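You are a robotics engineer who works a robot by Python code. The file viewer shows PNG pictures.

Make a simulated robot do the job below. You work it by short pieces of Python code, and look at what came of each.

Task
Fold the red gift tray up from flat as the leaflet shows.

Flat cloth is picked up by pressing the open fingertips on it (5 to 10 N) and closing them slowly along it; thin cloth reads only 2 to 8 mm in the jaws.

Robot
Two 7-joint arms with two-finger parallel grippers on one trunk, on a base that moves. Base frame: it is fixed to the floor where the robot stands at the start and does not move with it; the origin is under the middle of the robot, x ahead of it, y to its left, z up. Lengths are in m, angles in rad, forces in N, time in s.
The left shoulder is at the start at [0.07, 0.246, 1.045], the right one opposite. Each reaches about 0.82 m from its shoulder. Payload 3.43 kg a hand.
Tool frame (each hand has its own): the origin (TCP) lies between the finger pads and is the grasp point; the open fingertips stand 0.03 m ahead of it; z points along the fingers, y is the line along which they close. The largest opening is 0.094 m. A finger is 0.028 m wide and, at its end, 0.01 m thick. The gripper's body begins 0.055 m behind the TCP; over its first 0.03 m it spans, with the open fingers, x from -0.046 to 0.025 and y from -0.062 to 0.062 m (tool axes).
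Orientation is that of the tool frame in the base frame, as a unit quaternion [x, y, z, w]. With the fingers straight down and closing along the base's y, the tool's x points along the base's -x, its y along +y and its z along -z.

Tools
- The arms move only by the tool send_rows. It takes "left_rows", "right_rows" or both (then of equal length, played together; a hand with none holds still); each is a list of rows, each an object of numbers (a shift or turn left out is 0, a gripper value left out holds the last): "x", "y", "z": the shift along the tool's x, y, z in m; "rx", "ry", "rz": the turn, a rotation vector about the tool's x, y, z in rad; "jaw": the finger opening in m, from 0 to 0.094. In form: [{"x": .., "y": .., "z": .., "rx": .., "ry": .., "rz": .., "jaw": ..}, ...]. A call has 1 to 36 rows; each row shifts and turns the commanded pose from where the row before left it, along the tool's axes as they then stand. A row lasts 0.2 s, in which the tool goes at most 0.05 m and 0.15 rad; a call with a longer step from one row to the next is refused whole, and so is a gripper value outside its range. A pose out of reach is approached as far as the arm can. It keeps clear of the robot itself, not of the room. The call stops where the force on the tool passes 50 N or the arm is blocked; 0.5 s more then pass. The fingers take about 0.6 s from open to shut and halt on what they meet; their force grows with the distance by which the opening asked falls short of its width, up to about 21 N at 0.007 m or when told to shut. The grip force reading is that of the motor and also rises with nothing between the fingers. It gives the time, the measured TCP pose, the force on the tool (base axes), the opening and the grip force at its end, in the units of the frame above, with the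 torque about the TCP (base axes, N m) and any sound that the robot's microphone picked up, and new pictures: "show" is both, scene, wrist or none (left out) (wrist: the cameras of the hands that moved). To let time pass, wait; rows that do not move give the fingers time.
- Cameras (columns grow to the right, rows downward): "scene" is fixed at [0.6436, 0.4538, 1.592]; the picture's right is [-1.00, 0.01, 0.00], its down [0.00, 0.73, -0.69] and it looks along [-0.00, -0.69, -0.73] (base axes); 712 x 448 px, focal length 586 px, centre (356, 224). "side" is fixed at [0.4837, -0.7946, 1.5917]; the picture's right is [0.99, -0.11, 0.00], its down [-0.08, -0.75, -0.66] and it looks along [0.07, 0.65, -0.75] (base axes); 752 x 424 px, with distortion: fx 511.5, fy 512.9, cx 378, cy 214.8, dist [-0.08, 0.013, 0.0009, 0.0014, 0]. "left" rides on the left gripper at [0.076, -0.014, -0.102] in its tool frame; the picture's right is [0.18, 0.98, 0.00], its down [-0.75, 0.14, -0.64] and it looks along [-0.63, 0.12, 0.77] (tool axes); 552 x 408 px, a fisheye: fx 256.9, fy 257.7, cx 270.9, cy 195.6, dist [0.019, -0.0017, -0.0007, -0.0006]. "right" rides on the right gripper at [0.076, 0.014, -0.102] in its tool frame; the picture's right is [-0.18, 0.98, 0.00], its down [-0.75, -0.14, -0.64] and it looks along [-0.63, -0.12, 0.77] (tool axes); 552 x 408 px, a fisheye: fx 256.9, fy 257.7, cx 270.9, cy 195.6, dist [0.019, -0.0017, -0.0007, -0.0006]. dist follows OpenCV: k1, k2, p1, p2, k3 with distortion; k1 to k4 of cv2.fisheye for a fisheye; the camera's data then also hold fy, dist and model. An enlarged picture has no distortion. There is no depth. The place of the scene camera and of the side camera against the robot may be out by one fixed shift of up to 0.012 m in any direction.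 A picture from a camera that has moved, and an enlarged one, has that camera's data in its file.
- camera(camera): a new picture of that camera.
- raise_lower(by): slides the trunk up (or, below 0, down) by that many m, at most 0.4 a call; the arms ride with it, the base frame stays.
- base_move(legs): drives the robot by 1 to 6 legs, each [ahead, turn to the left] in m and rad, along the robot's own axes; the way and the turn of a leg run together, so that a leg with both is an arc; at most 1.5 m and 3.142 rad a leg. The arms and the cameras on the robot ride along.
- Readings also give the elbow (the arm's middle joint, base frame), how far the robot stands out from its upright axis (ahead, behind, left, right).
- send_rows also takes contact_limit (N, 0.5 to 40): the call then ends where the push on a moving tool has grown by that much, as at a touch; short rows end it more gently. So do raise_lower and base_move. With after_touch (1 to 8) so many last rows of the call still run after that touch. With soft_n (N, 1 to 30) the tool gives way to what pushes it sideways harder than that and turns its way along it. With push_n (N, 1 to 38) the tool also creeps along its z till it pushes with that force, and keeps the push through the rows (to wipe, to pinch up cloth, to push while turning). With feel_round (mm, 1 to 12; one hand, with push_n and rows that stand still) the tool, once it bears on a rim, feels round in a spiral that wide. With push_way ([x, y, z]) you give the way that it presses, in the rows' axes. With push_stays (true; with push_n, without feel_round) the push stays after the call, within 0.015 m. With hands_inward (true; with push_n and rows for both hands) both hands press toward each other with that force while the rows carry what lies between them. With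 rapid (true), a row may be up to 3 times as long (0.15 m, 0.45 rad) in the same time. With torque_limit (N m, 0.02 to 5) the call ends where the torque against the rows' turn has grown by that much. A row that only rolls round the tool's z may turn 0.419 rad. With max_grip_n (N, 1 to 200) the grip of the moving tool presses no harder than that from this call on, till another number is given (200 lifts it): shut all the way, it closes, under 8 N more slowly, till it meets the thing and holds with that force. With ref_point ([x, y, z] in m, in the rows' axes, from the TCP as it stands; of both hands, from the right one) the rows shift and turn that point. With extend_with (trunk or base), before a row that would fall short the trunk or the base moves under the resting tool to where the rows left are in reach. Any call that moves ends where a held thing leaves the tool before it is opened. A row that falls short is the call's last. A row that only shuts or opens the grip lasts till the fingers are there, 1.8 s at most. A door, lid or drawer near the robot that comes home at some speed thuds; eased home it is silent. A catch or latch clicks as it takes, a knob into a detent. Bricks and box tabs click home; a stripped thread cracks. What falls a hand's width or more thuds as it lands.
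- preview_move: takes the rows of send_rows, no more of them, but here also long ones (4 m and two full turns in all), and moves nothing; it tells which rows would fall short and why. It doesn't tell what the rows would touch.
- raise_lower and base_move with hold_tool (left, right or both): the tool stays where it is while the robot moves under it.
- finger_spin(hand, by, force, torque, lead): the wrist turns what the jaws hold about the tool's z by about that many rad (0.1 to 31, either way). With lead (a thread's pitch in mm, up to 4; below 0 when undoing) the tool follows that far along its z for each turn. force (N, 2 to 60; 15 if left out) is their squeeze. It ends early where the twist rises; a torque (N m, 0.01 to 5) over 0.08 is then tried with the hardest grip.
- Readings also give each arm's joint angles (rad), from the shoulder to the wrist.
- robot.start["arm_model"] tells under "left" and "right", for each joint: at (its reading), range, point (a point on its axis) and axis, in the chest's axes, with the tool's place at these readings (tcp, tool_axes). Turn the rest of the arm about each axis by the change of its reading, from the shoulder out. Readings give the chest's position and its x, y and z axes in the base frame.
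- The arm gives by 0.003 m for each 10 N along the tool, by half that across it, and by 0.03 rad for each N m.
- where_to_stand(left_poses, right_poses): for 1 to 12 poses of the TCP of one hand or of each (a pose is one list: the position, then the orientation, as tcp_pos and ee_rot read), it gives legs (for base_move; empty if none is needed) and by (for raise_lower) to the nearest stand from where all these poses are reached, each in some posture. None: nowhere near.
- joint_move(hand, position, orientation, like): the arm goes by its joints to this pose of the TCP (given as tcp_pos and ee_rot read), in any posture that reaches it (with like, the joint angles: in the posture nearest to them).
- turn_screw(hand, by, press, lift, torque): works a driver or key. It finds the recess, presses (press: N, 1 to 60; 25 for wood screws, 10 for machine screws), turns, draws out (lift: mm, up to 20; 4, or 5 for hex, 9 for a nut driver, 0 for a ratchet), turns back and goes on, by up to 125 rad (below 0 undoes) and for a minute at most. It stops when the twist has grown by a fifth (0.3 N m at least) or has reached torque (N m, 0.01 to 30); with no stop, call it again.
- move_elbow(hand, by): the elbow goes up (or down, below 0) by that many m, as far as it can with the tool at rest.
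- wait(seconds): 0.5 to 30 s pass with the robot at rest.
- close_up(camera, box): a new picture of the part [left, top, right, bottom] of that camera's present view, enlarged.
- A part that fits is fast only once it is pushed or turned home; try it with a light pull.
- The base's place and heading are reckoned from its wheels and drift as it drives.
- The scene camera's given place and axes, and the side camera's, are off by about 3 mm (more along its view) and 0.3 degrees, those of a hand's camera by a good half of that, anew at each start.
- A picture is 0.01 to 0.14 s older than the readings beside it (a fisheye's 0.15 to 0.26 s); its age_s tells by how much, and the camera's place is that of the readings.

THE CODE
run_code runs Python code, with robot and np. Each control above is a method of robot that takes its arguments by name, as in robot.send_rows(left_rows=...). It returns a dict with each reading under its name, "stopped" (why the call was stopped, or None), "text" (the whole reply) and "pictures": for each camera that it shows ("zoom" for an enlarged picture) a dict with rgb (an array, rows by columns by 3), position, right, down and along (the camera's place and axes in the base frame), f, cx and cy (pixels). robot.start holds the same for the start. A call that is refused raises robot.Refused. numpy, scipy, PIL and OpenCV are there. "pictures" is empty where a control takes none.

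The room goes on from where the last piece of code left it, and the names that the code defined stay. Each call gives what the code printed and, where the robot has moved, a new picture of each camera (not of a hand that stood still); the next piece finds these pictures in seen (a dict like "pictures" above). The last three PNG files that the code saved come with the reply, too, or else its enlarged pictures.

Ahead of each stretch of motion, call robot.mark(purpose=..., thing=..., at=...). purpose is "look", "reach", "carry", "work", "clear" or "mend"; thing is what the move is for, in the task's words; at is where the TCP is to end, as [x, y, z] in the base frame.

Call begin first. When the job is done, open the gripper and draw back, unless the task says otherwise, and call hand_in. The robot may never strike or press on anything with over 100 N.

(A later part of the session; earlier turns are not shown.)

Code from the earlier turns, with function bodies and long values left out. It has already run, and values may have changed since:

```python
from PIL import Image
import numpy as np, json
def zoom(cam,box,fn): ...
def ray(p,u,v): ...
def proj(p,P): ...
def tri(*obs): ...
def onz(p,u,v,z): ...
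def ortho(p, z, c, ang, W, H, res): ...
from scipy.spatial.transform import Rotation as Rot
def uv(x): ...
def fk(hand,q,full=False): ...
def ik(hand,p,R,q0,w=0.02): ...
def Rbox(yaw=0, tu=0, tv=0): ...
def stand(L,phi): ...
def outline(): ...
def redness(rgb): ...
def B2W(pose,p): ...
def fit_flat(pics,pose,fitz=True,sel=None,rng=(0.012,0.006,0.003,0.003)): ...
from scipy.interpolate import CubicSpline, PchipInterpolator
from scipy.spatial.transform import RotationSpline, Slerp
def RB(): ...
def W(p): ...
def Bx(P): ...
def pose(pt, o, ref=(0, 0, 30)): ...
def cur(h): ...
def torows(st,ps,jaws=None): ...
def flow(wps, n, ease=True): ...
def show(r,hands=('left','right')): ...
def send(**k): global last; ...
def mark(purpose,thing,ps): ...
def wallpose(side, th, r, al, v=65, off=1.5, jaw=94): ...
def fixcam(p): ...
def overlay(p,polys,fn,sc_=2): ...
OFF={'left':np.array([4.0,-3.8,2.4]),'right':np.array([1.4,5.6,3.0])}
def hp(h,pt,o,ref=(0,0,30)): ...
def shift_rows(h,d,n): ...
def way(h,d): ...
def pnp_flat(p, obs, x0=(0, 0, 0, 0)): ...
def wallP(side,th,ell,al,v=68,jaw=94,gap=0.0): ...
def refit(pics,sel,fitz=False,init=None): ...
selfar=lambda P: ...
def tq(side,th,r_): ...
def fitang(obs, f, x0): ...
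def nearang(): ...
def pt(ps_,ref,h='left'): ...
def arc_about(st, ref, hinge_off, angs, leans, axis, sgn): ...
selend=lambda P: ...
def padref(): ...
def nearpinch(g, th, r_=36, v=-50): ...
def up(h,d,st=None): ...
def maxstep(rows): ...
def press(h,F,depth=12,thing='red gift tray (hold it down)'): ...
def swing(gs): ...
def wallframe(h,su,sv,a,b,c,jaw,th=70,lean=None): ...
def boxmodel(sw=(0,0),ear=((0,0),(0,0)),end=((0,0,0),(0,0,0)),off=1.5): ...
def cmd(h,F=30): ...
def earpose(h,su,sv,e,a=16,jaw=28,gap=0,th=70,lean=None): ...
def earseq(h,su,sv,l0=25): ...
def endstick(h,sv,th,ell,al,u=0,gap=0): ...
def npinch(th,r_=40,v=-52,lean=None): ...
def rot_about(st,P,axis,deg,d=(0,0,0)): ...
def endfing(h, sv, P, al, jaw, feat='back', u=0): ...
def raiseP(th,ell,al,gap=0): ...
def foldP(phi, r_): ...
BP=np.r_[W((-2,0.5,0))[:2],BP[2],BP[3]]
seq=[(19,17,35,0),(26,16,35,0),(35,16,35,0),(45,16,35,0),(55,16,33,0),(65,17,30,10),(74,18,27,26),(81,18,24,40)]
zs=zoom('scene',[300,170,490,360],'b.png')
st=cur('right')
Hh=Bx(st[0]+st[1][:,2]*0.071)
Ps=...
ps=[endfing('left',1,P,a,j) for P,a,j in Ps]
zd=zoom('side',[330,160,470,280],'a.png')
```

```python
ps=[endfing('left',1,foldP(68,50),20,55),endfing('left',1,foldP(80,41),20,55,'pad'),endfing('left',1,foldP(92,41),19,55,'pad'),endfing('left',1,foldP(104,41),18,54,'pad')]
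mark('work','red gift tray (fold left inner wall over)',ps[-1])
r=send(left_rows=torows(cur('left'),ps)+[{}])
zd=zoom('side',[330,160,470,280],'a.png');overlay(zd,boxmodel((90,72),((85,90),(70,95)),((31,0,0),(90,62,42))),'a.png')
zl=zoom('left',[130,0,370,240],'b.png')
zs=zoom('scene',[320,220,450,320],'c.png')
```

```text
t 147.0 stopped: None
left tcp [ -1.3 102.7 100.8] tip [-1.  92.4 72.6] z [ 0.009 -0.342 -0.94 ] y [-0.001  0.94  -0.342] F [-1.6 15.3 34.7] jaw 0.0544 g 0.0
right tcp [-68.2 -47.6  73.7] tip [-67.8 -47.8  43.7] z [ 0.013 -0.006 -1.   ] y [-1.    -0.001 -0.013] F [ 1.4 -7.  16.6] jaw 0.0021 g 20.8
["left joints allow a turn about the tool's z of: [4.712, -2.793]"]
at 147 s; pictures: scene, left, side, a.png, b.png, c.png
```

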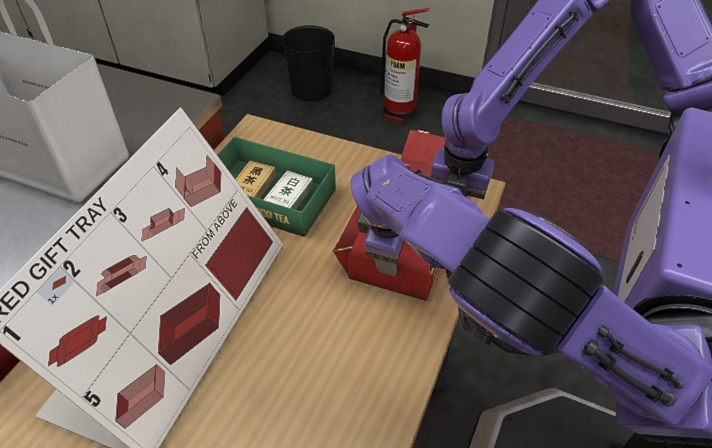

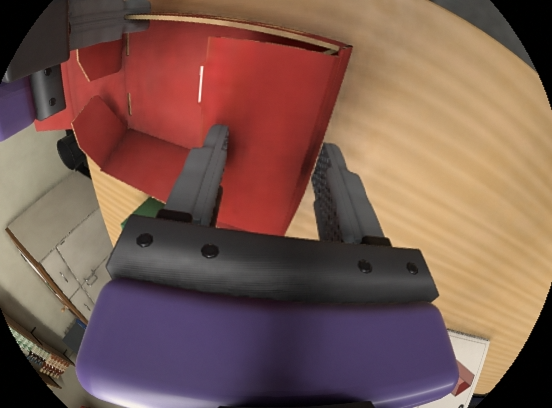

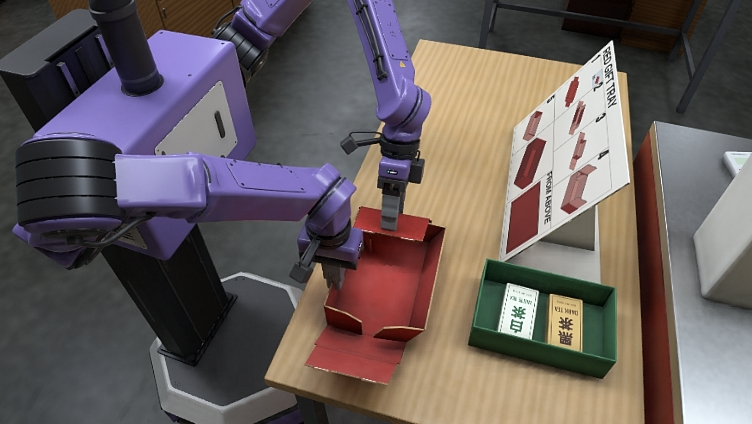

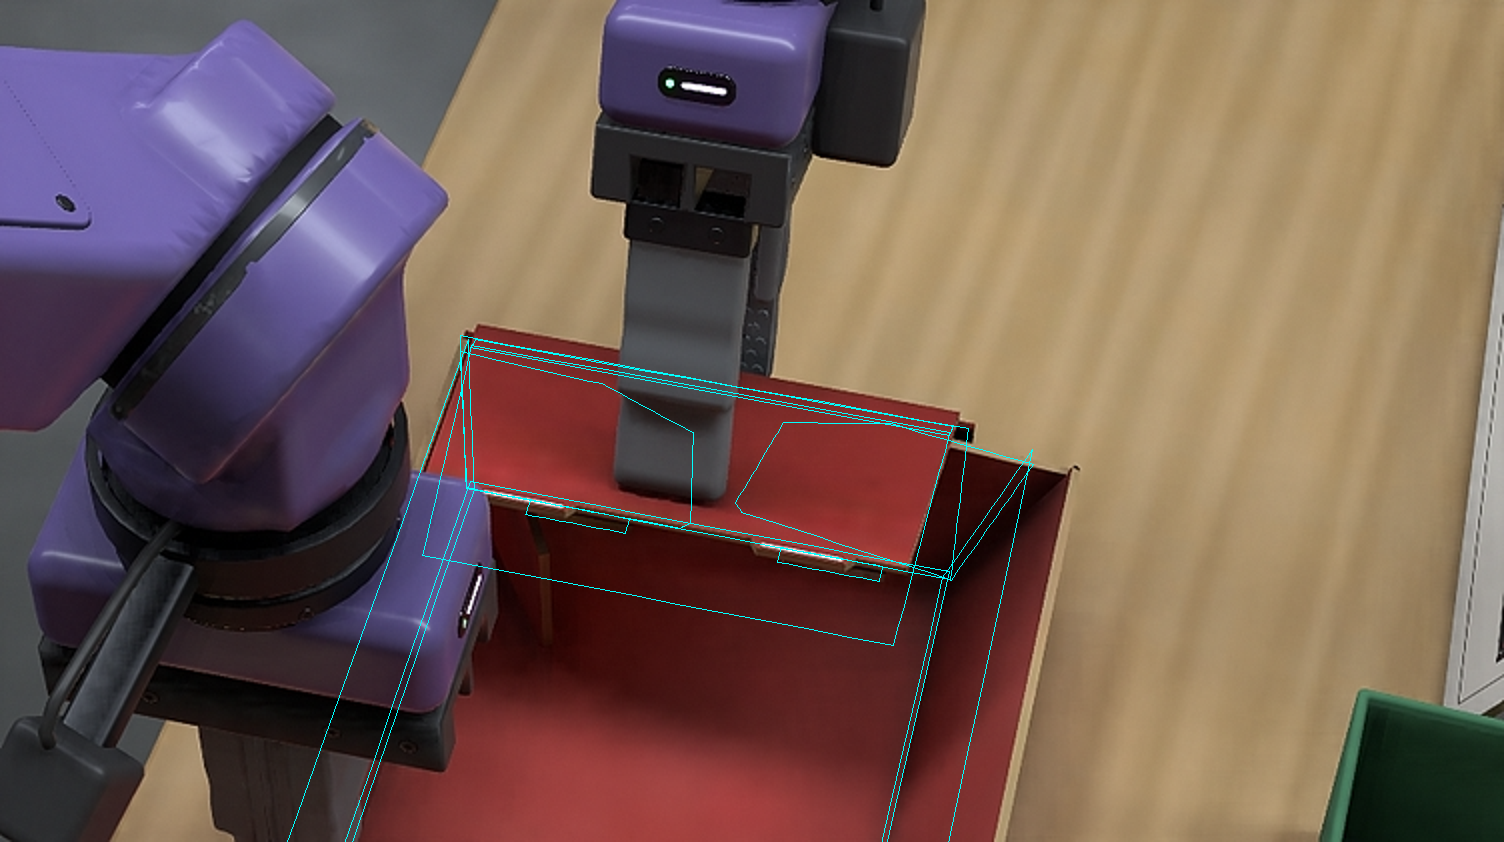

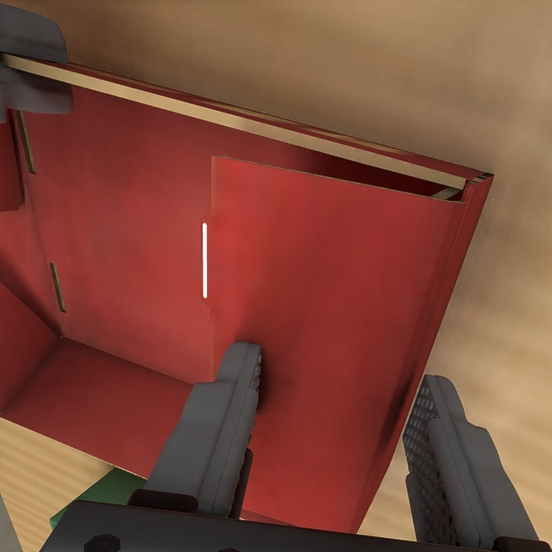

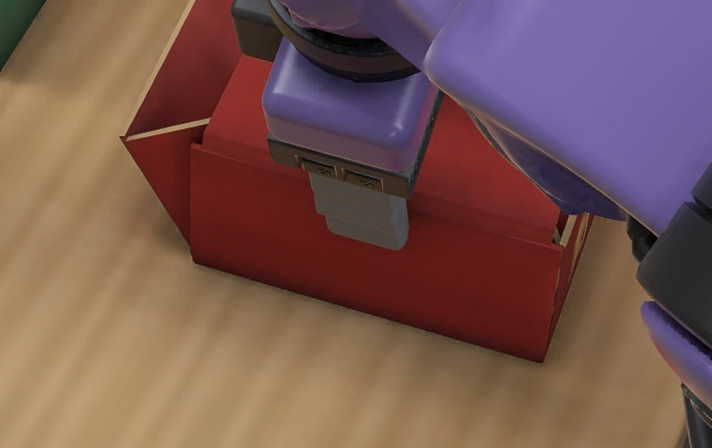

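```python
stc=endfing('left',1,foldP(104,41),18,54,'pad')   # where the hand was last told to be
ps=[endfing('left',1,foldP(88,41),19,55,'pad'),endfing('left',1,foldP(70,50),20,55),endfing('left',1,foldP(56,50),20,55),endfing('left',1,foldP(44,50),20,55),endfing('left',1,foldP(36,50),20,55)]
mark('mend','red gift tray (left inner wall)',ps[-1])
r=send(left_rows=torows(stc,ps)+[{}]*2)
print(pt(cur('left'),(0,-37,30)),113.6+foldP(36,50)[0],foldP(36,50)[1])
zd=zoom('side',[330,160,470,280],'a.png');overlay(zd,boxmodel((90,62),((85,90),(70,90)),((31,0,0),(88,20,20))),'a.png')
zl=zoom('left',[130,0,370,240],'b.png')
zs=zoom('scene',[320,220,450,320],'c.png')
```

```text
t 149.1 stopped: None
left tcp [ -3.3 124.3 133.8] tip [ -3.1 114.1 105.6] z [ 0.005 -0.341 -0.94 ] y [ 0.     0.94  -0.341] F [-0.   1.6  0.9] jaw 0.0555 g 0.0
right tcp [-67.6 -47.7  73.7] tip [-67.4 -47.9  43.7] z [ 0.004 -0.005 -1.   ] y [-1.     0.001 -0.004] F [-2.2 -5.2 16.5] jaw 0.0021 g 20.9
["left joints allow a turn about the tool's z of: [4.712, -2.793]"]
[ -1.6359  83.3213 111.9249] 82.92101591868294 112.3550077012262
at 149 s; pictures: scene, left, side, a.png, b.png, c.png
```

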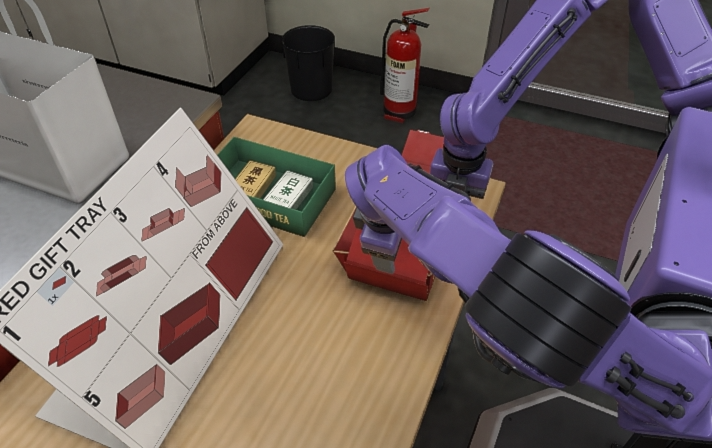

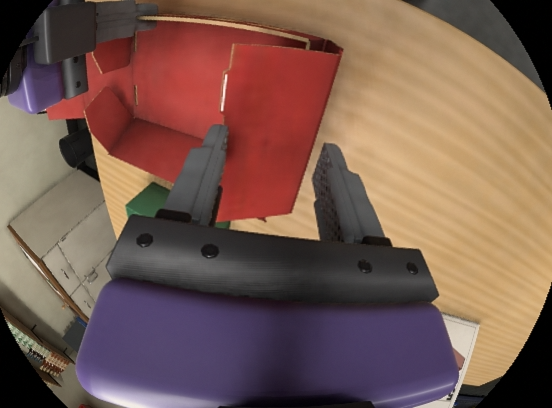

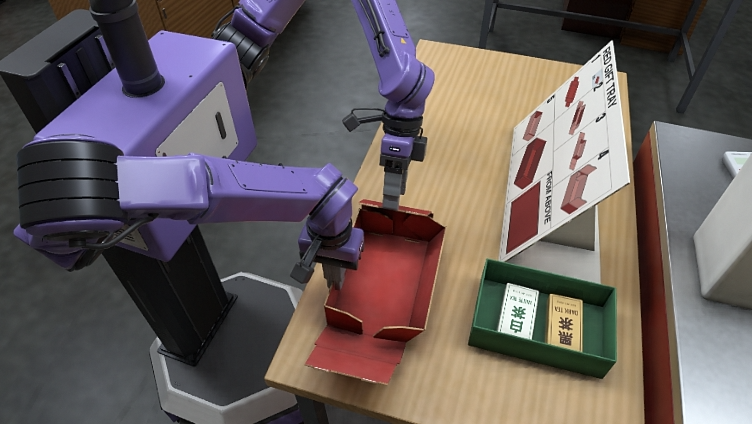

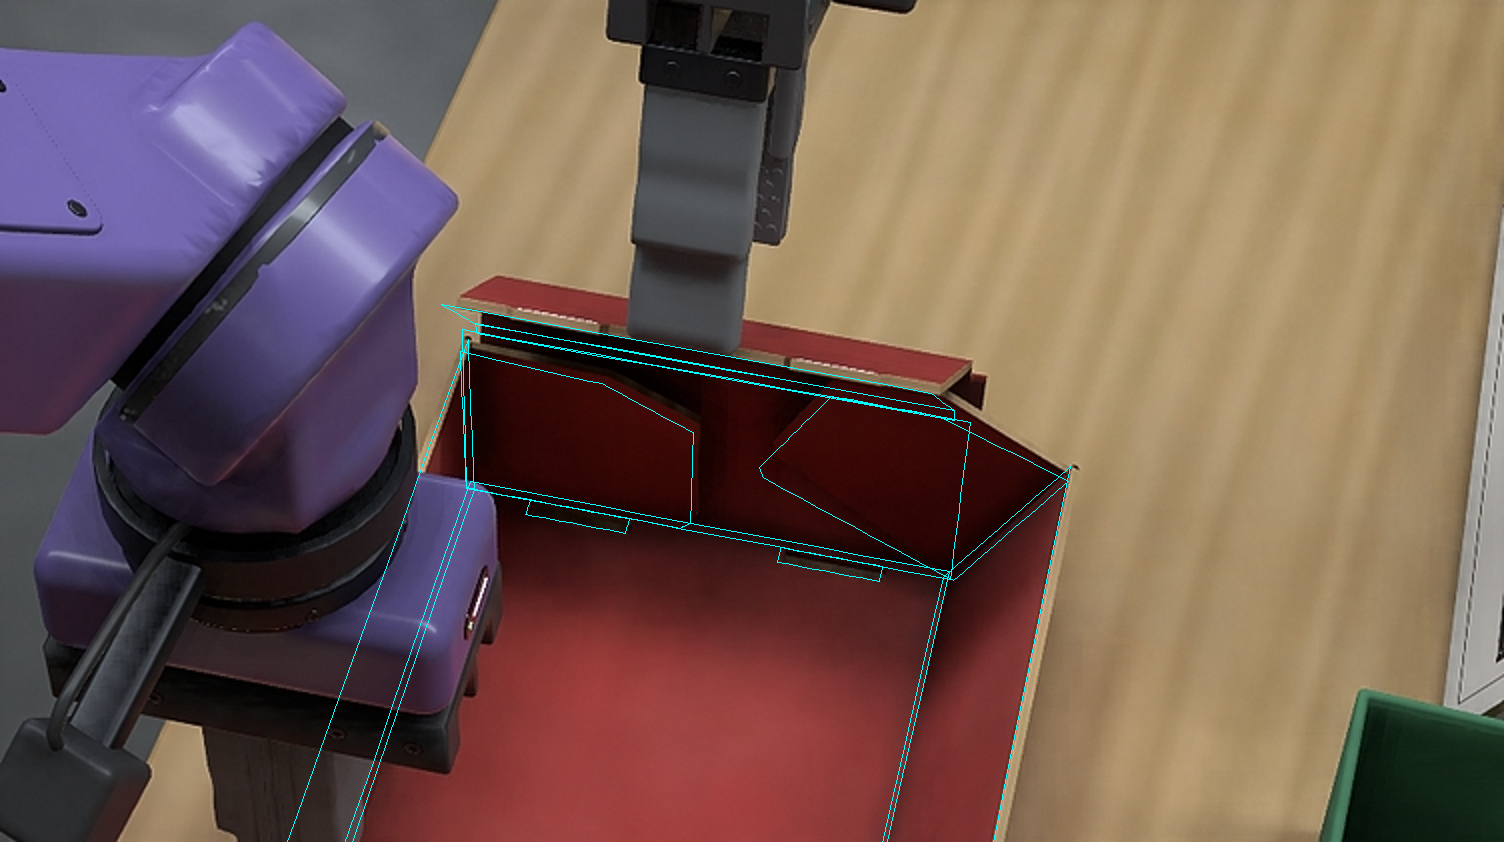

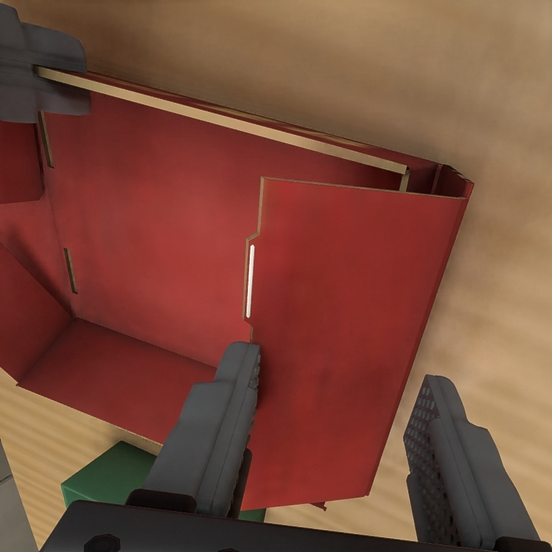

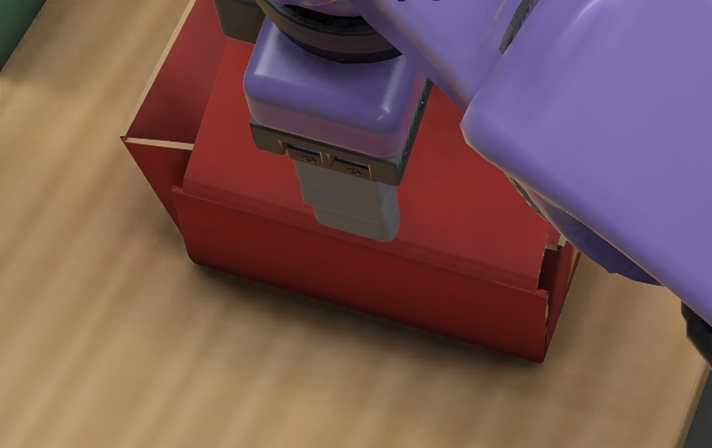

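```python
def Rdiag(gam,lean,sv=1,su=1):
    # jaws along the direction (su*cos gam, sv*sin gam); hand leans outward along it
    yaw=-(90-gam)*su*sv
    return Rot.from_rotvec([0,0,np.radians(yaw)]).as_matrix()@Rbox(0,0,sv*lean)
def fromref(h,Pb,Rb,ref):
    R=RB()@Rb;return (W(np.array(Pb,float)+OFF[h])-R@np.array(ref,float)/1000,R)
def inner_corners(j,sv=1): return np.array([[x,-sv*(j/2+y),30] for x in(-13,13) for y in(0,8.5)])
def diag_inner(h,P,nrm,uo,gam,lean,j,sv=1,su=1):
    # inner finger's touching corner at P=(s,z); outer pad centre at u=uo
    Rb=Rdiag(gam,lean,sv,su);cs=inner_corners(j,sv);n3=np.array([0,sv*nrm[0],nrm[1]])
    c=cs[np.argmin(cs@Rb.T@n3)];o=np.array([0,sv*j/2,30])
    u=uo-(Rb@(o-c))[0]
    return fromref(h,(u,sv*(113.6+P[0]),P[1]),Rb,c)
def diag_outer(h,Po,gam,lean,j,sv=1,su=1): return fromref(h,Po,Rdiag(gam,lean,sv,su),(0,sv*j/2,30))
def report(p,j,h='left',sv=1):
    o=pt(p,(0,sv*j/2,30),h);best=None
    for c in inner_corners(j,sv):
        x=pt(p,c,h);s=sv*x[1]-113.6;ph=60
        for _ in range(6):
            g=np.radians(min(ph*0.6,90));d=np.array([s+6.8*np.sin(g),x[2]-64.7-6.8*np.cos(g)]);rr_=np.linalg.norm(d)
            ph=(np.degrees(np.arctan2(-d[0],d[1]))+90)%360-90+np.degrees(1.5/rr_)
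        if best is None or ph>best[0]: best=(ph,rr_,x)
    y=(RB().T@p[1])[:,1]*sv;y2=y[:2]/np.linalg.norm(y[:2]);x2=np.array([-y2[1],y2[0]])
    return 'outer %s  phi %.0f r %.0f at %s | corner gap %.1f lat %.1f'%(o.round(0),best[0],best[1],best[2].round(0),(o[:2]-[np.sign(y2[0])*71.3,sv*115.1])@y2,(np.array([np.sign(y2[0])*71.3,sv*115.1])-o[:2])@x2)
def nphi(ph): return (np.cos(np.radians(ph)),np.sin(np.radians(ph)))
for ph in (20,40,50,58,64):
    print(report(diag_inner('left',foldP(ph,51),nphi(ph),106,38,33,94),94))
for Po,g,l,j in [((106,118,42),38,33,94),((92,118,42),38,31,92),((77,117,42),38,28,88),((76,117,40),42,22,78),((76,117,37),45,16,71),((75,118,33),48,10,63),((74,118,28),50,5,55),((73,118,24),52,0,45),((73,118,22),54,-4,36),((72,118,22),55,-7,28)]:
    print(report(diag_outer('left',Po,g,l,j),j))
```

```text
outer [106. 159.  64.]  phi 20 r 51 at [ 46.  96. 120.] | corner gap 54.6 lat -13.5
outer [106. 142.  55.]  phi 40 r 51 at [ 46.  79. 111.] | corner gap 44.1 lat -0.1
outer [106. 131.  53.]  phi 50 r 51 at [ 52.  72. 105.] | corner gap 37.1 lat 8.9
outer [106. 126.  47.]  phi 58 r 51 at [52. 67. 99.] | corner gap 34.1 lat 12.7
outer [106. 123.  43.]  phi 64 r 51 at [52. 64. 94.] | corner gap 32.2 lat 15.2
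outer [106. 118.  42.]  phi 67 r 55 at [52. 59. 93.] | corner gap 29.1 lat 19.1
outer [ 92. 118.  42.]  phi 70 r 54 at [38. 59. 89.] | corner gap 18.1 lat 10.5
outer [ 77. 117.  42.]  phi 76 r 52 at [24. 59. 83.] | corner gap 5.7 lat 2.0
outer [ 76. 117.  40.]  phi 92 r 30 at [14. 78. 69.] | corner gap 4.8 lat 1.7
outer [ 76. 117.  37.]  phi 113 r 31 at [19. 78. 57.] | corner gap 4.7 lat 2.0
outer [ 75. 118.  33.]  phi 132 r 34 at [24. 81. 44.] | corner gap 4.6 lat 0.8
outer [ 74. 118.  28.]  phi 147 r 39 at [29. 84. 33.] | corner gap 4.0 lat 0.2
outer [ 73. 118.  24.]  phi 160 r 44 at [35. 91. 24.] | corner gap 3.3 lat -0.4
outer [ 73. 118.  22.]  phi 169 r 46 at [41. 97. 19.] | corner gap 3.3 lat -0.3
outer [ 72. 118.  22.]  phi 177 r 46 at [ 45. 103.  19.] | corner gap 2.8 lat -1.1
at 149 s; pictures: none, as the robot has not moved
```

```python
z1=zoom('side',[300,120,500,300],'a.png');z2=zoom('scene',[290,140,510,340],'b.png')
a=robot.camera(camera='left');Image.fromarray(a['pictures']['left']['rgb']).resize((1104,816),Image.BICUBIC).save('c.png')
```

```text
at 149 s; pictures: a.png, b.png, c.png
```

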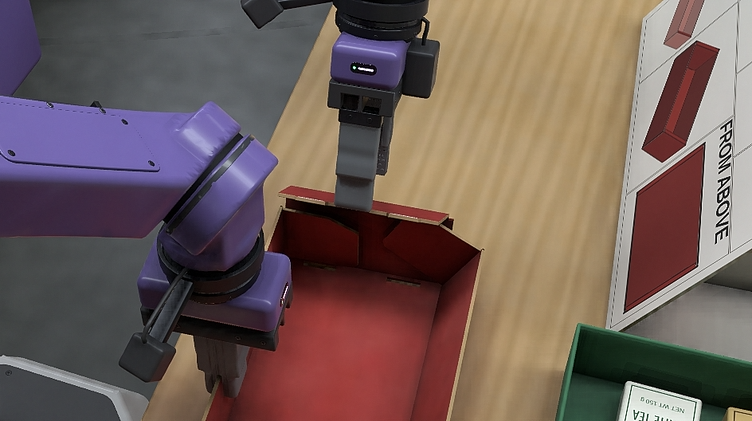

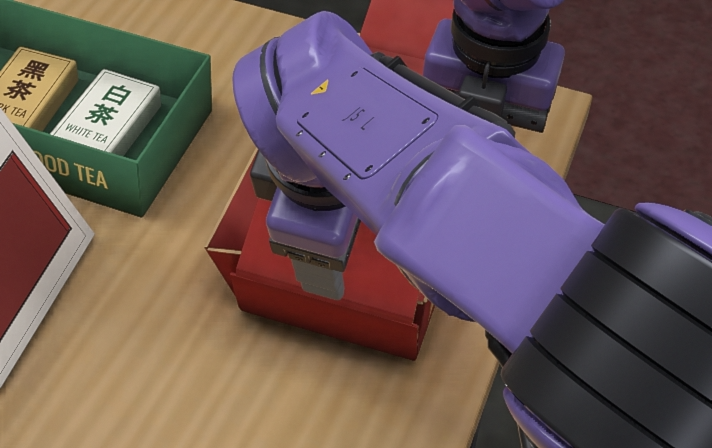

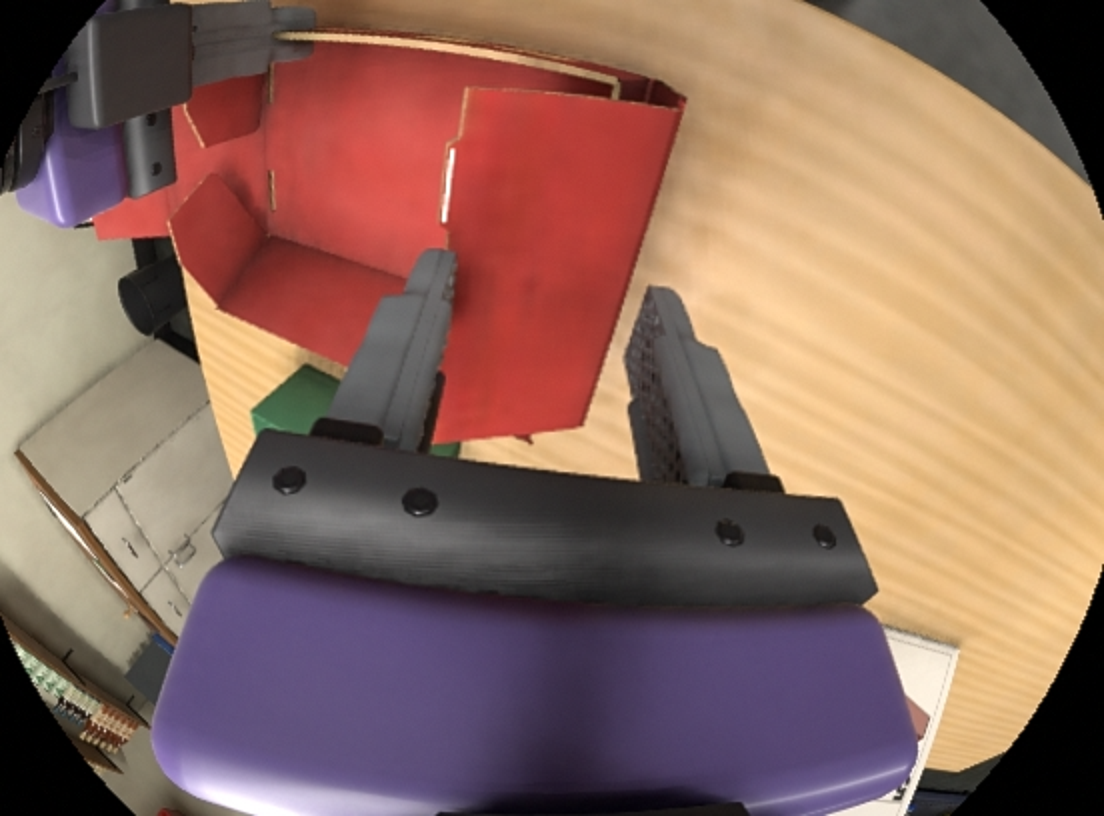

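```python
st=cur('left')
print(pt(st,(0,-(55/2+9.5),30)).round(1))
def diag_at(h,P,u,gam,lean,j,sv=1,su=1,nrm=(1,0)):
    Rb=Rdiag(gam,lean,sv,su);cs=inner_corners(j,sv);n3=np.array([0,sv*nrm[0],nrm[1]])
    c=cs[np.argmin(cs@Rb.T@n3)]
    return fromref(h,(u,sv*(113.6+P[0]),P[1]),Rb,c)
wps=[st,endfing('left',1,(-5,120),20,55,u=-1),endfing('left',1,(25,123),20,55,u=0),
     diag_at('left',(55,124),22,80,22,62),diag_at('left',(84,124),38,58,28,80),diag_inner('left',(100,110),(1,0),106,38,33,94)]
js=[55,55,55,62,80,94]
def flowj(wps,js,n,ease=True):
    P=np.array([w[0] for w in wps]);Rs=Rot.from_matrix(np.array([w[1] for w in wps]))
    d=[max(np.linalg.norm(P[i+1]-P[i]),(Rs[i].inv()*Rs[i+1]).magnitude()/3,abs(js[i+1]-js[i])/2000,1e-4) for i in range(len(P)-1)]
    s=np.r_[0,np.cumsum(d)];s/=s[-1]
    t=np.arange(1,n+1)/n
    if ease: t=0.35*t+0.65*(3*t**2-2*t**3)
    t=np.clip(t,0,1)
    return list(zip(PchipInterpolator(s,P)(t),Slerp(s,Rs)(t).as_matrix())),PchipInterpolator(s,np.array(js,float))(t)
ps,jj=flowj(wps,js,16)
for p,j in zip(ps,jj):
    cs=np.array([pt(p,c) for c in inner_corners(j)])
    print(round(j),'inner v',(cs[:,1].min()-113.6).round(0),(cs[:,1].max()-113.6).round(0),'z',cs[:,2].min().round(0),cs[:,2].max().round(0),'u',cs[:,0].mean().round(0),'outer',pt(p,(0,j/2,30)).round(0))
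rows=torows(st,ps,jj/1000);print(maxstep(rows))
print(robot.preview_move(left_rows=rows)['text'])
# later poses
L=[diag_inner('left',(74,92),(1,0),106,38,33,94),diag_inner('left',(15,113),(1,0.3),106,38,33,94),diag_inner('left',foldP(60,51),nphi(60),106,38,33,94),
   diag_outer('left',(77,115,42),38,28,94),diag_outer('left',(76,115,35),42,22,94),diag_outer('left',(75,116,26),45,14,85),diag_outer('left',(72,118,22),55,0,50),diag_outer('left',(30,116,20),90,-7,25)]
print(robot.preview_move(left_rows=torows(st,[wps[2],wps[-1]]+L))['text'])
```

```text
[ -1.6  83.3 111.9]
55 inner v -19.0 -11.0 z 113.0 116.0 u -1.0 outer [ -1. 154.  94.]
55 inner v -4.0 4.0 z 117.0 120.0 u -1.0 outer [ -1. 169.  98.]
55 inner v 17.0 25.0 z 119.0 122.0 u -1.0 outer [ -1. 190. 100.]
56 inner v 34.0 43.0 z 120.0 123.0 u 1.0 outer [  3. 208. 101.]
59 inner v 48.0 59.0 z 121.0 124.0 u 6.0 outer [ 13. 225.  99.]
63 inner v 57.0 70.0 z 121.0 124.0 u 11.0 outer [ 24. 238.  97.]
67 inner v 65.0 80.0 z 121.0 125.0 u 16.0 outer [ 34. 249.  94.]
71 inner v 73.0 89.0 z 121.0 125.0 u 21.0 outer [ 45. 258.  91.]
76 inner v 79.0 97.0 z 121.0 125.0 u 25.0 outer [ 56. 266.  87.]
79 inner v 83.0 103.0 z 120.0 124.0 u 28.0 outer [ 67. 270.  83.]
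83 inner v 87.0 108.0 z 119.0 123.0 u 32.0 outer [ 77. 273.  78.]
86 inner v 90.0 113.0 z 116.0 120.0 u 35.0 outer [ 85. 275.  73.]
89 inner v 93.0 117.0 z 113.0 117.0 u 37.0 outer [ 93. 276.  67.]
91 inner v 96.0 120.0 z 110.0 114.0 u 39.0 outer [ 99. 277.  62.]
93 inner v 98.0 123.0 z 107.0 112.0 u 40.0 outer [103. 277.  57.]
94 inner v 100.0 125.0 z 105.0 110.0 u 41.0 outer [106. 277.  54.]
(np.float64(0.0211), np.float64(0.091))
every row is in reach
every row is in reach
at 149 s; pictures: scene, side
```

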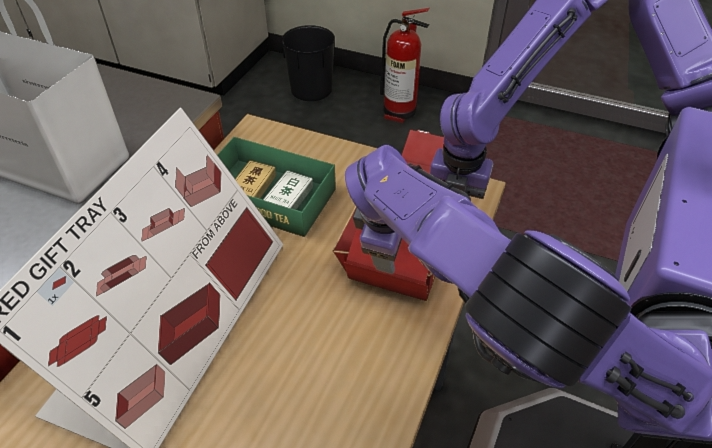

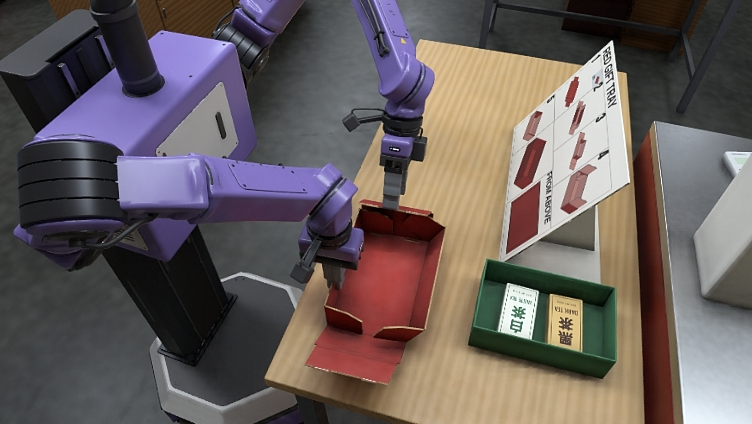

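```python
mark('mend','left end flap of the red gift tray (take it anew, to hold the far wall too)',ps[-1])
r=send(left_rows=rows)
z1=zoom('side',[300,120,500,300],'a.png');z2=zoom('scene',[290,200,490,380],'b.png')
```

```text
t 152.9 stopped: None
left tcp [ 87.8 257.1 109.9] tip [ 74.9 247.   84.8] z [-0.431 -0.338 -0.837] y [ 0.659  0.516 -0.547] F [0.2 0.9 0.6] jaw 0.094 g 0.0
right tcp [-69.3 -47.   75. ] tip [-69.2 -47.1  45. ] z [ 0.005 -0.003 -1.   ] y [-1.     0.001 -0.005] F [-2.6 -4.5 16.9] jaw 0.0021 g 21.2
["left joints allow a turn about the tool's z of: [4.014, -3.491]"]
at 153 s; pictures: scene, left, side, a.png, b.png
```

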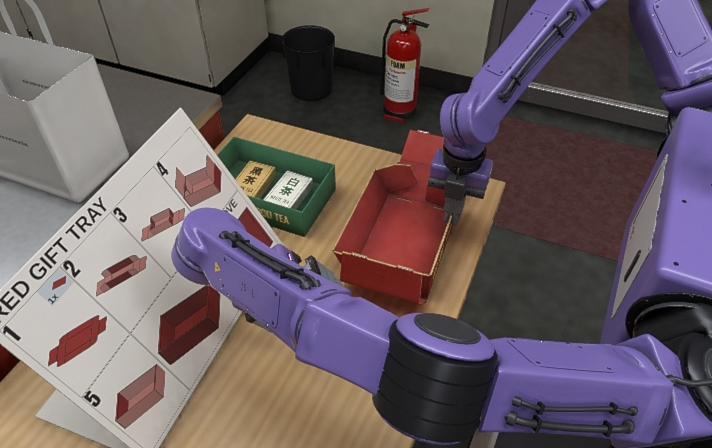

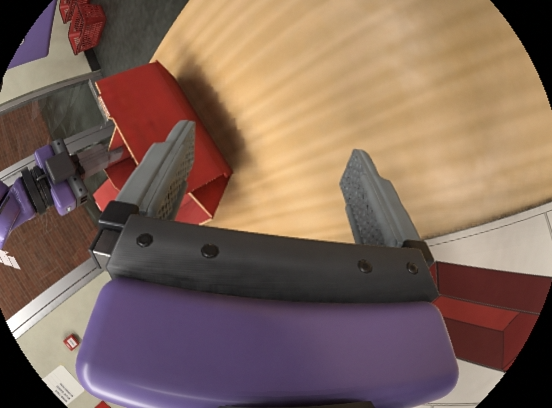

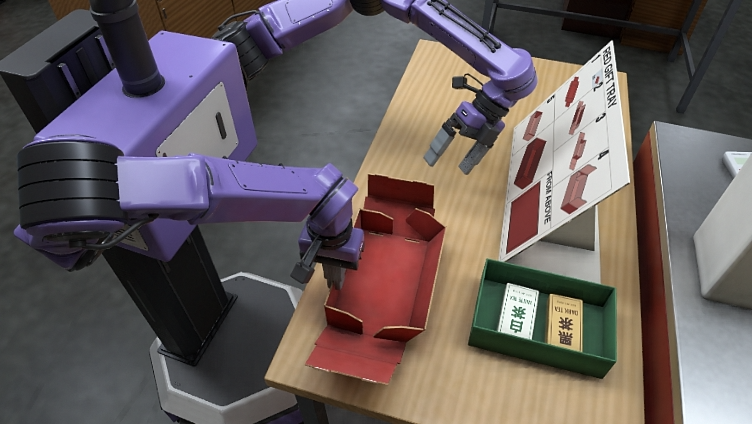

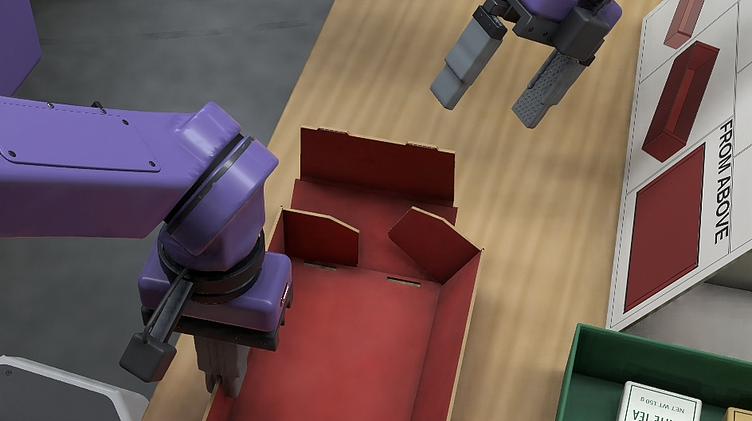

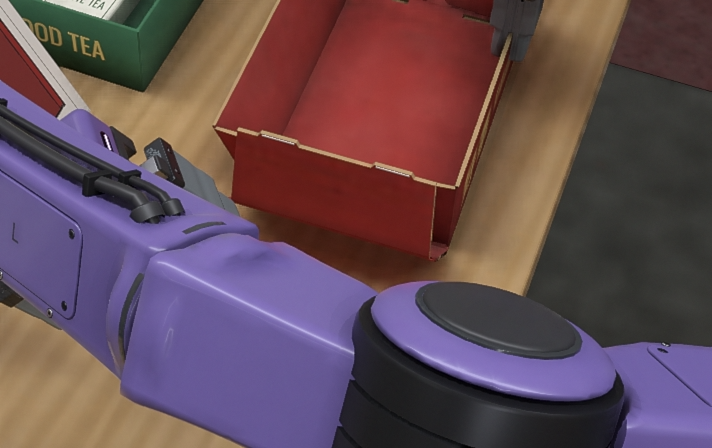

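```python
obs=[(z1,'in1',3,(301*2,127*2)),(z1,'in1',2,(455*2,152*2)),(z2,'in1',2,(237*2,131*2)),(z2,'in1',3,(436*2,185*2)),(z1,'in1',0,(300*2,178*2)),(z1,'in1',1,(454*2,206*2)),(z2,'out1',3,(432*2,258*2))]
x,res=fitang(obs,lambda x:boxmodel(sw=(90,61),end=((31,0,0),tuple(x))),[45,20,20]);print(x,res)
M=boxmodel(sw=(90,61),ear=((75,84),(75,72)),end=((31,0,0),tuple(x)))
print(M['in1'].round(1))
overlay(z1,M,'a.png');overlay(z2,M,'b.png');overlay(seen['left'],M,'c.png')
```

```text
[44.  51.2 -4.3] [-2. -3. -3. -0.  2. -0.  4.  2. -3. -0. -6. -2. 14.  5.]
[[-66.8 159.1  51.2]
 [ 66.8 159.1  51.2]
 [ 64.  158.1 115.6]
 [-64.  158.1 115.6]]
at 153 s; pictures: a.png, b.png, c.png
```

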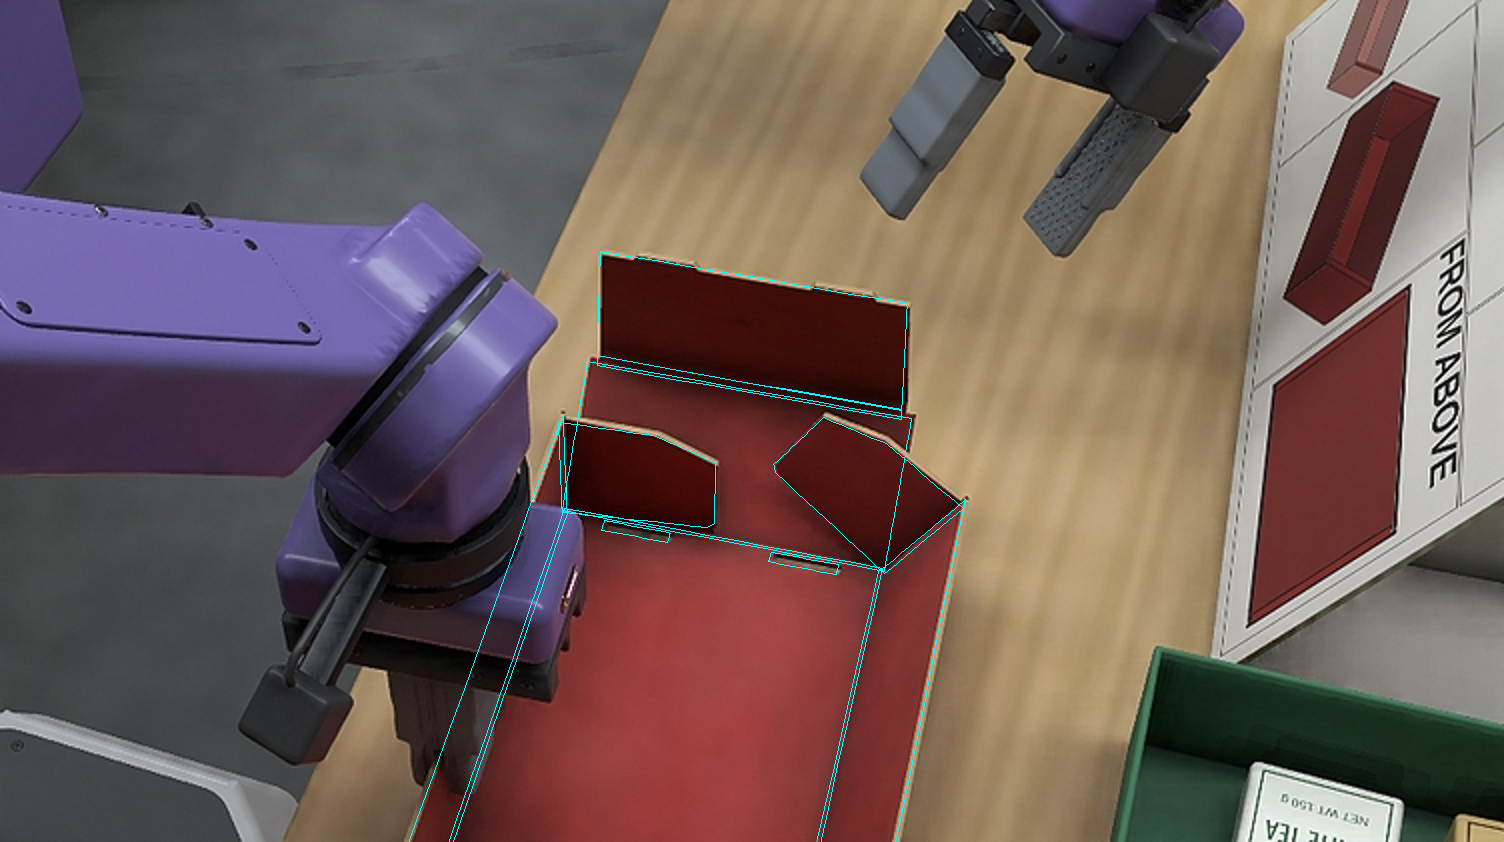

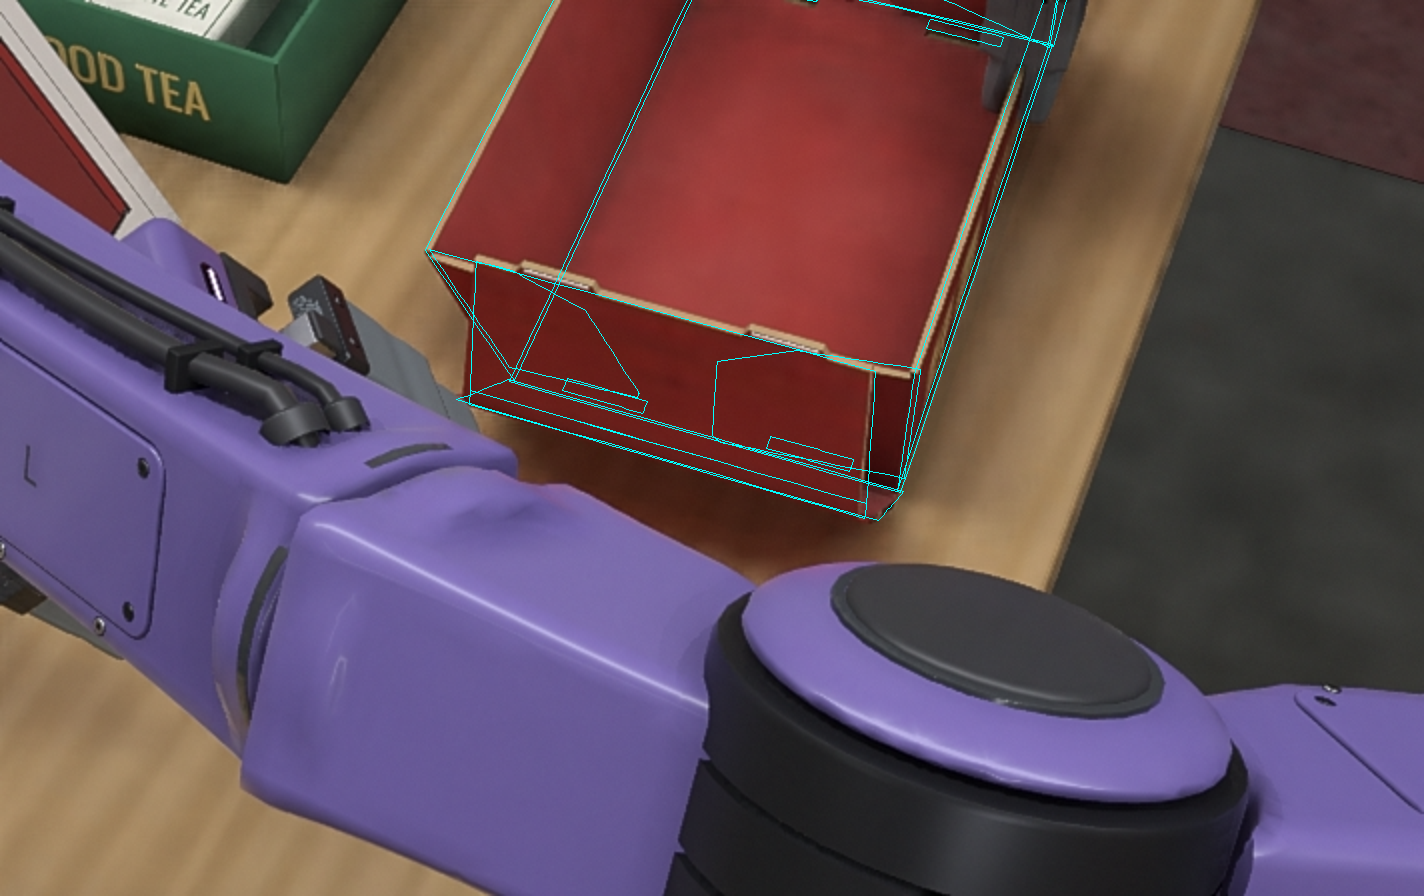

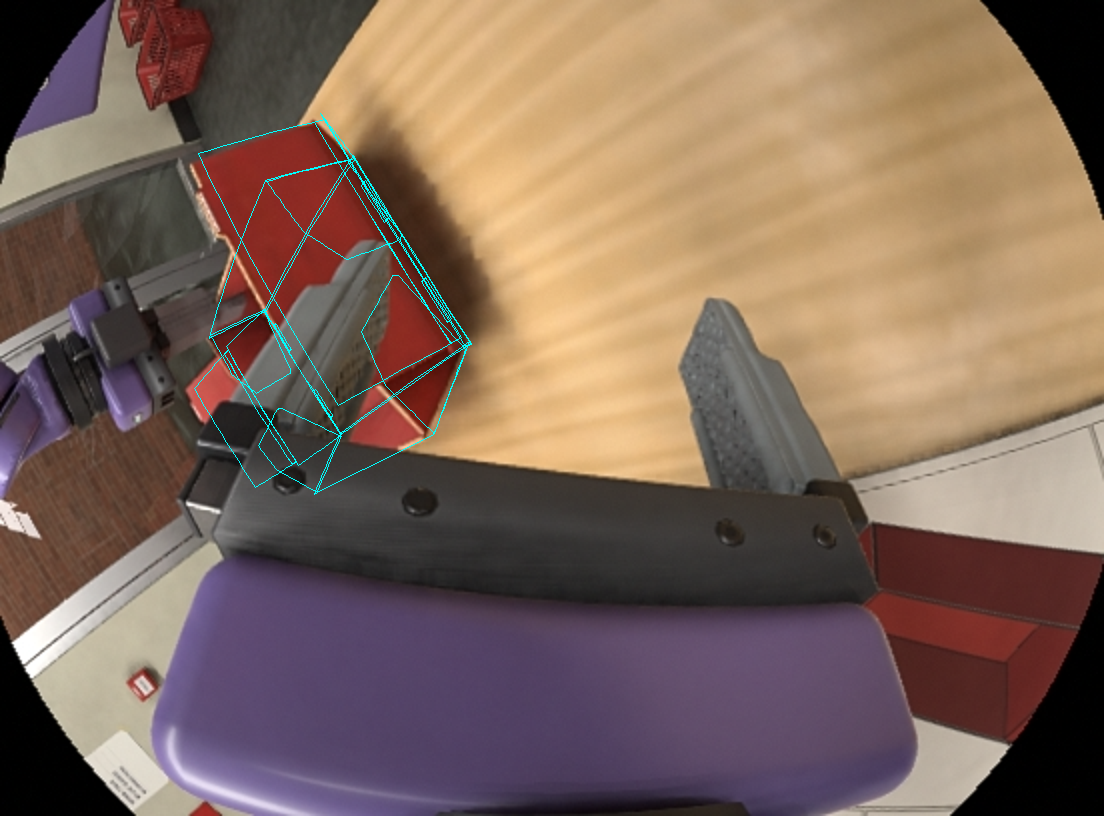

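```python
def H2of(phi):
    g=np.radians(min(phi,100));return np.array([-6.8*np.sin(g),64.7+6.8*np.cos(g)])
def foldP(phi,r_):
    f=np.radians(phi);return H2of(phi)+r_*np.array([-np.sin(f),np.cos(f)])+1.5*np.array([np.cos(f),np.sin(f)])
def contact(p,j,h='left',sv=1):
    best=None
    for c in inner_corners(j,sv):
        x=pt(p,c,h);s=sv*x[1]-113.6;ph=60
        for _ in range(8):
            d=np.array([s,x[2]])-H2of(ph);rr_=np.linalg.norm(d)
            ph=(np.degrees(np.arctan2(-d[0],d[1]))+90)%360-90+np.degrees(1.5/rr_)
        if best is None or ph>best[0]: best=(ph,rr_,x)
    return best
def padgap(p,j,h='left',sv=1,su=1,zmax=65):
    # signed distance of the outer pad (up to wall height) from the upright box corner
    best=1e9
    for x in np.linspace(-14,14,57):
        for z in np.linspace(30,-20,11):
            q=pt(p,(x,sv*j/2,z),h)
            if q[2]>zmax: continue
            a=su*q[0]-71.6;b=sv*q[1]-115.1
            best=min(best,np.hypot(max(a,0),max(b,0)) if max(a,b)>0 else max(a,b))
    return best
def report(p,j,h='left',sv=1,su=1):
    ph,rr_,x=contact(p,j,h,sv)
    return 'j %.0f outer %s  phi %.0f r %.0f at %s | gap %.1f'%(j,pt(p,(0,sv*j/2,30),h).round(0),ph,rr_,x.round(0),padgap(p,j,h,sv,su))
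st=cur('left')
wps=[st,diag_inner('left',(50,104),(1,0),107,37,33,94),diag_inner('left',(17,112),(1,0),107,35,33,94),diag_inner('left',(-15,110),(1,0),107,33,32,94),
     diag_inner('left',(-41,101),(1,0),107,31,31,94),diag_inner('left',(-52,94),(1,0),106,30,31,94)]
ps=flow(wps,15)
for p in ps: print(report(p,94))
rows=torows(st,ps);print(maxstep(rows));print(robot.preview_move(left_rows=rows)['text'])
```

```text
j 94 outer [107. 270.  51.]  phi -65 r 96 at [ 48. 207. 108.] | gap 150.6
j 94 outer [107. 263.  50.]  phi -63 r 89 at [ 47. 200. 106.] | gap 143.3
j 94 outer [107. 253.  49.]  phi -61 r 80 at [ 47. 190. 105.] | gap 134.2
j 94 outer [107. 242.  48.]  phi -58 r 70 at [ 47. 179. 104.] | gap 123.6
j 94 outer [107. 229.  48.]  phi -52 r 60 at [ 46. 167. 104.] | gap 111.9
j 94 outer [107. 216.  50.]  phi -43 r 51 at [ 46. 154. 106.] | gap 99.6
j 94 outer [107. 202.  54.]  phi -30 r 46 at [ 45. 141. 110.] | gap 87.2
j 94 outer [107. 188.  56.]  phi -15 r 43 at [ 44. 128. 112.] | gap 75.1
j 94 outer [107. 174.  56.]  phi 1 r 40 at [ 43. 115. 111.] | gap 63.9
j 94 outer [107. 160.  56.]  phi 16 r 40 at [ 41. 102. 110.] | gap 54.5
j 94 outer [107. 148.  54.]  phi 30 r 43 at [ 40.  90. 108.] | gap 47.5
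j 94 outer [107. 137.  51.]  phi 42 r 39 at [ 45.  84. 100.] | gap 41.6
j 94 outer [107. 128.  48.]  phi 52 r 43 at [44. 75. 96.] | gap 36.9
j 94 outer [106. 121.  44.]  phi 60 r 46 at [43. 69. 93.] | gap 33.1
j 94 outer [106. 117.  41.]  phi 64 r 48 at [43. 65. 90.] | gap 30.7
(np.float64(0.0143), np.float64(0.016))
every row is in reach
at 153 s; pictures: scene, side
```

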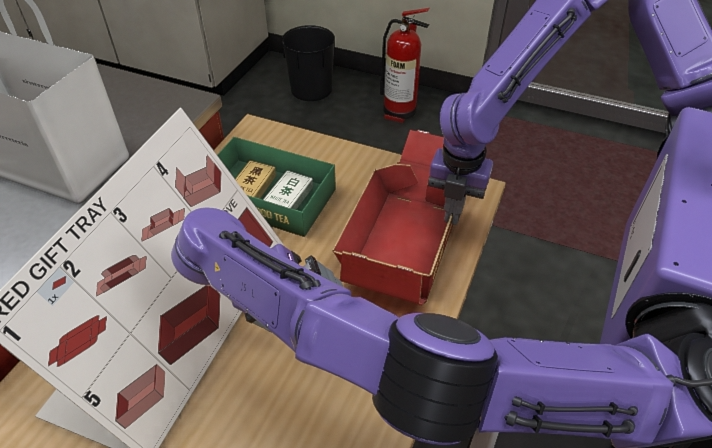

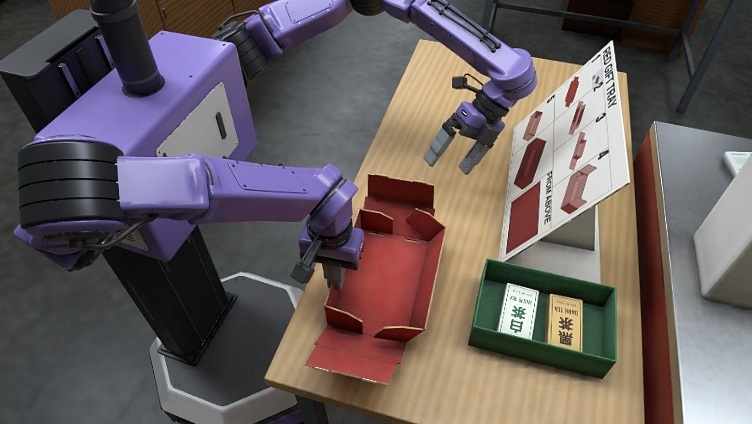

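```python
wps[-1]=diag_inner('left',(-50,95.5),(1,0),105,30,31,94)
ps=flow(wps,15);rows=torows(st,ps);print(report(ps[-1],94))
mark('work','left end wall of the red gift tray (raise it, start the inner wall over)',ps[-1])
r=send(left_rows=rows)
z1=zoom('side',[330,150,490,280],'a.png');z2=zoom('scene',[290,200,490,380],'b.png')
```

```text
j 94 outer [105. 119.  43.]  phi 62 r 47 at [42. 67. 91.] | gap 30.8
t 156.4 stopped: None
left tcp [ 82.6 103.9 100.1] tip [69.2 96.2 74.4] z [-0.448 -0.257 -0.856] y [ 0.738  0.434 -0.517] F [1.1 0.8 3.2] jaw 0.094 g 0.0
right tcp [-69.2 -46.8  75. ] tip [-69.1 -46.9  45. ] z [ 0.003 -0.002 -1.   ] y [-1.     0.001 -0.003] F [-2.2 -3.7 16.4] jaw 0.0021 g 20.7
["left joints allow a turn about the tool's z of: [4.189, -3.316]"]
at 156 s; pictures: scene, left, side, a.png, b.png
```

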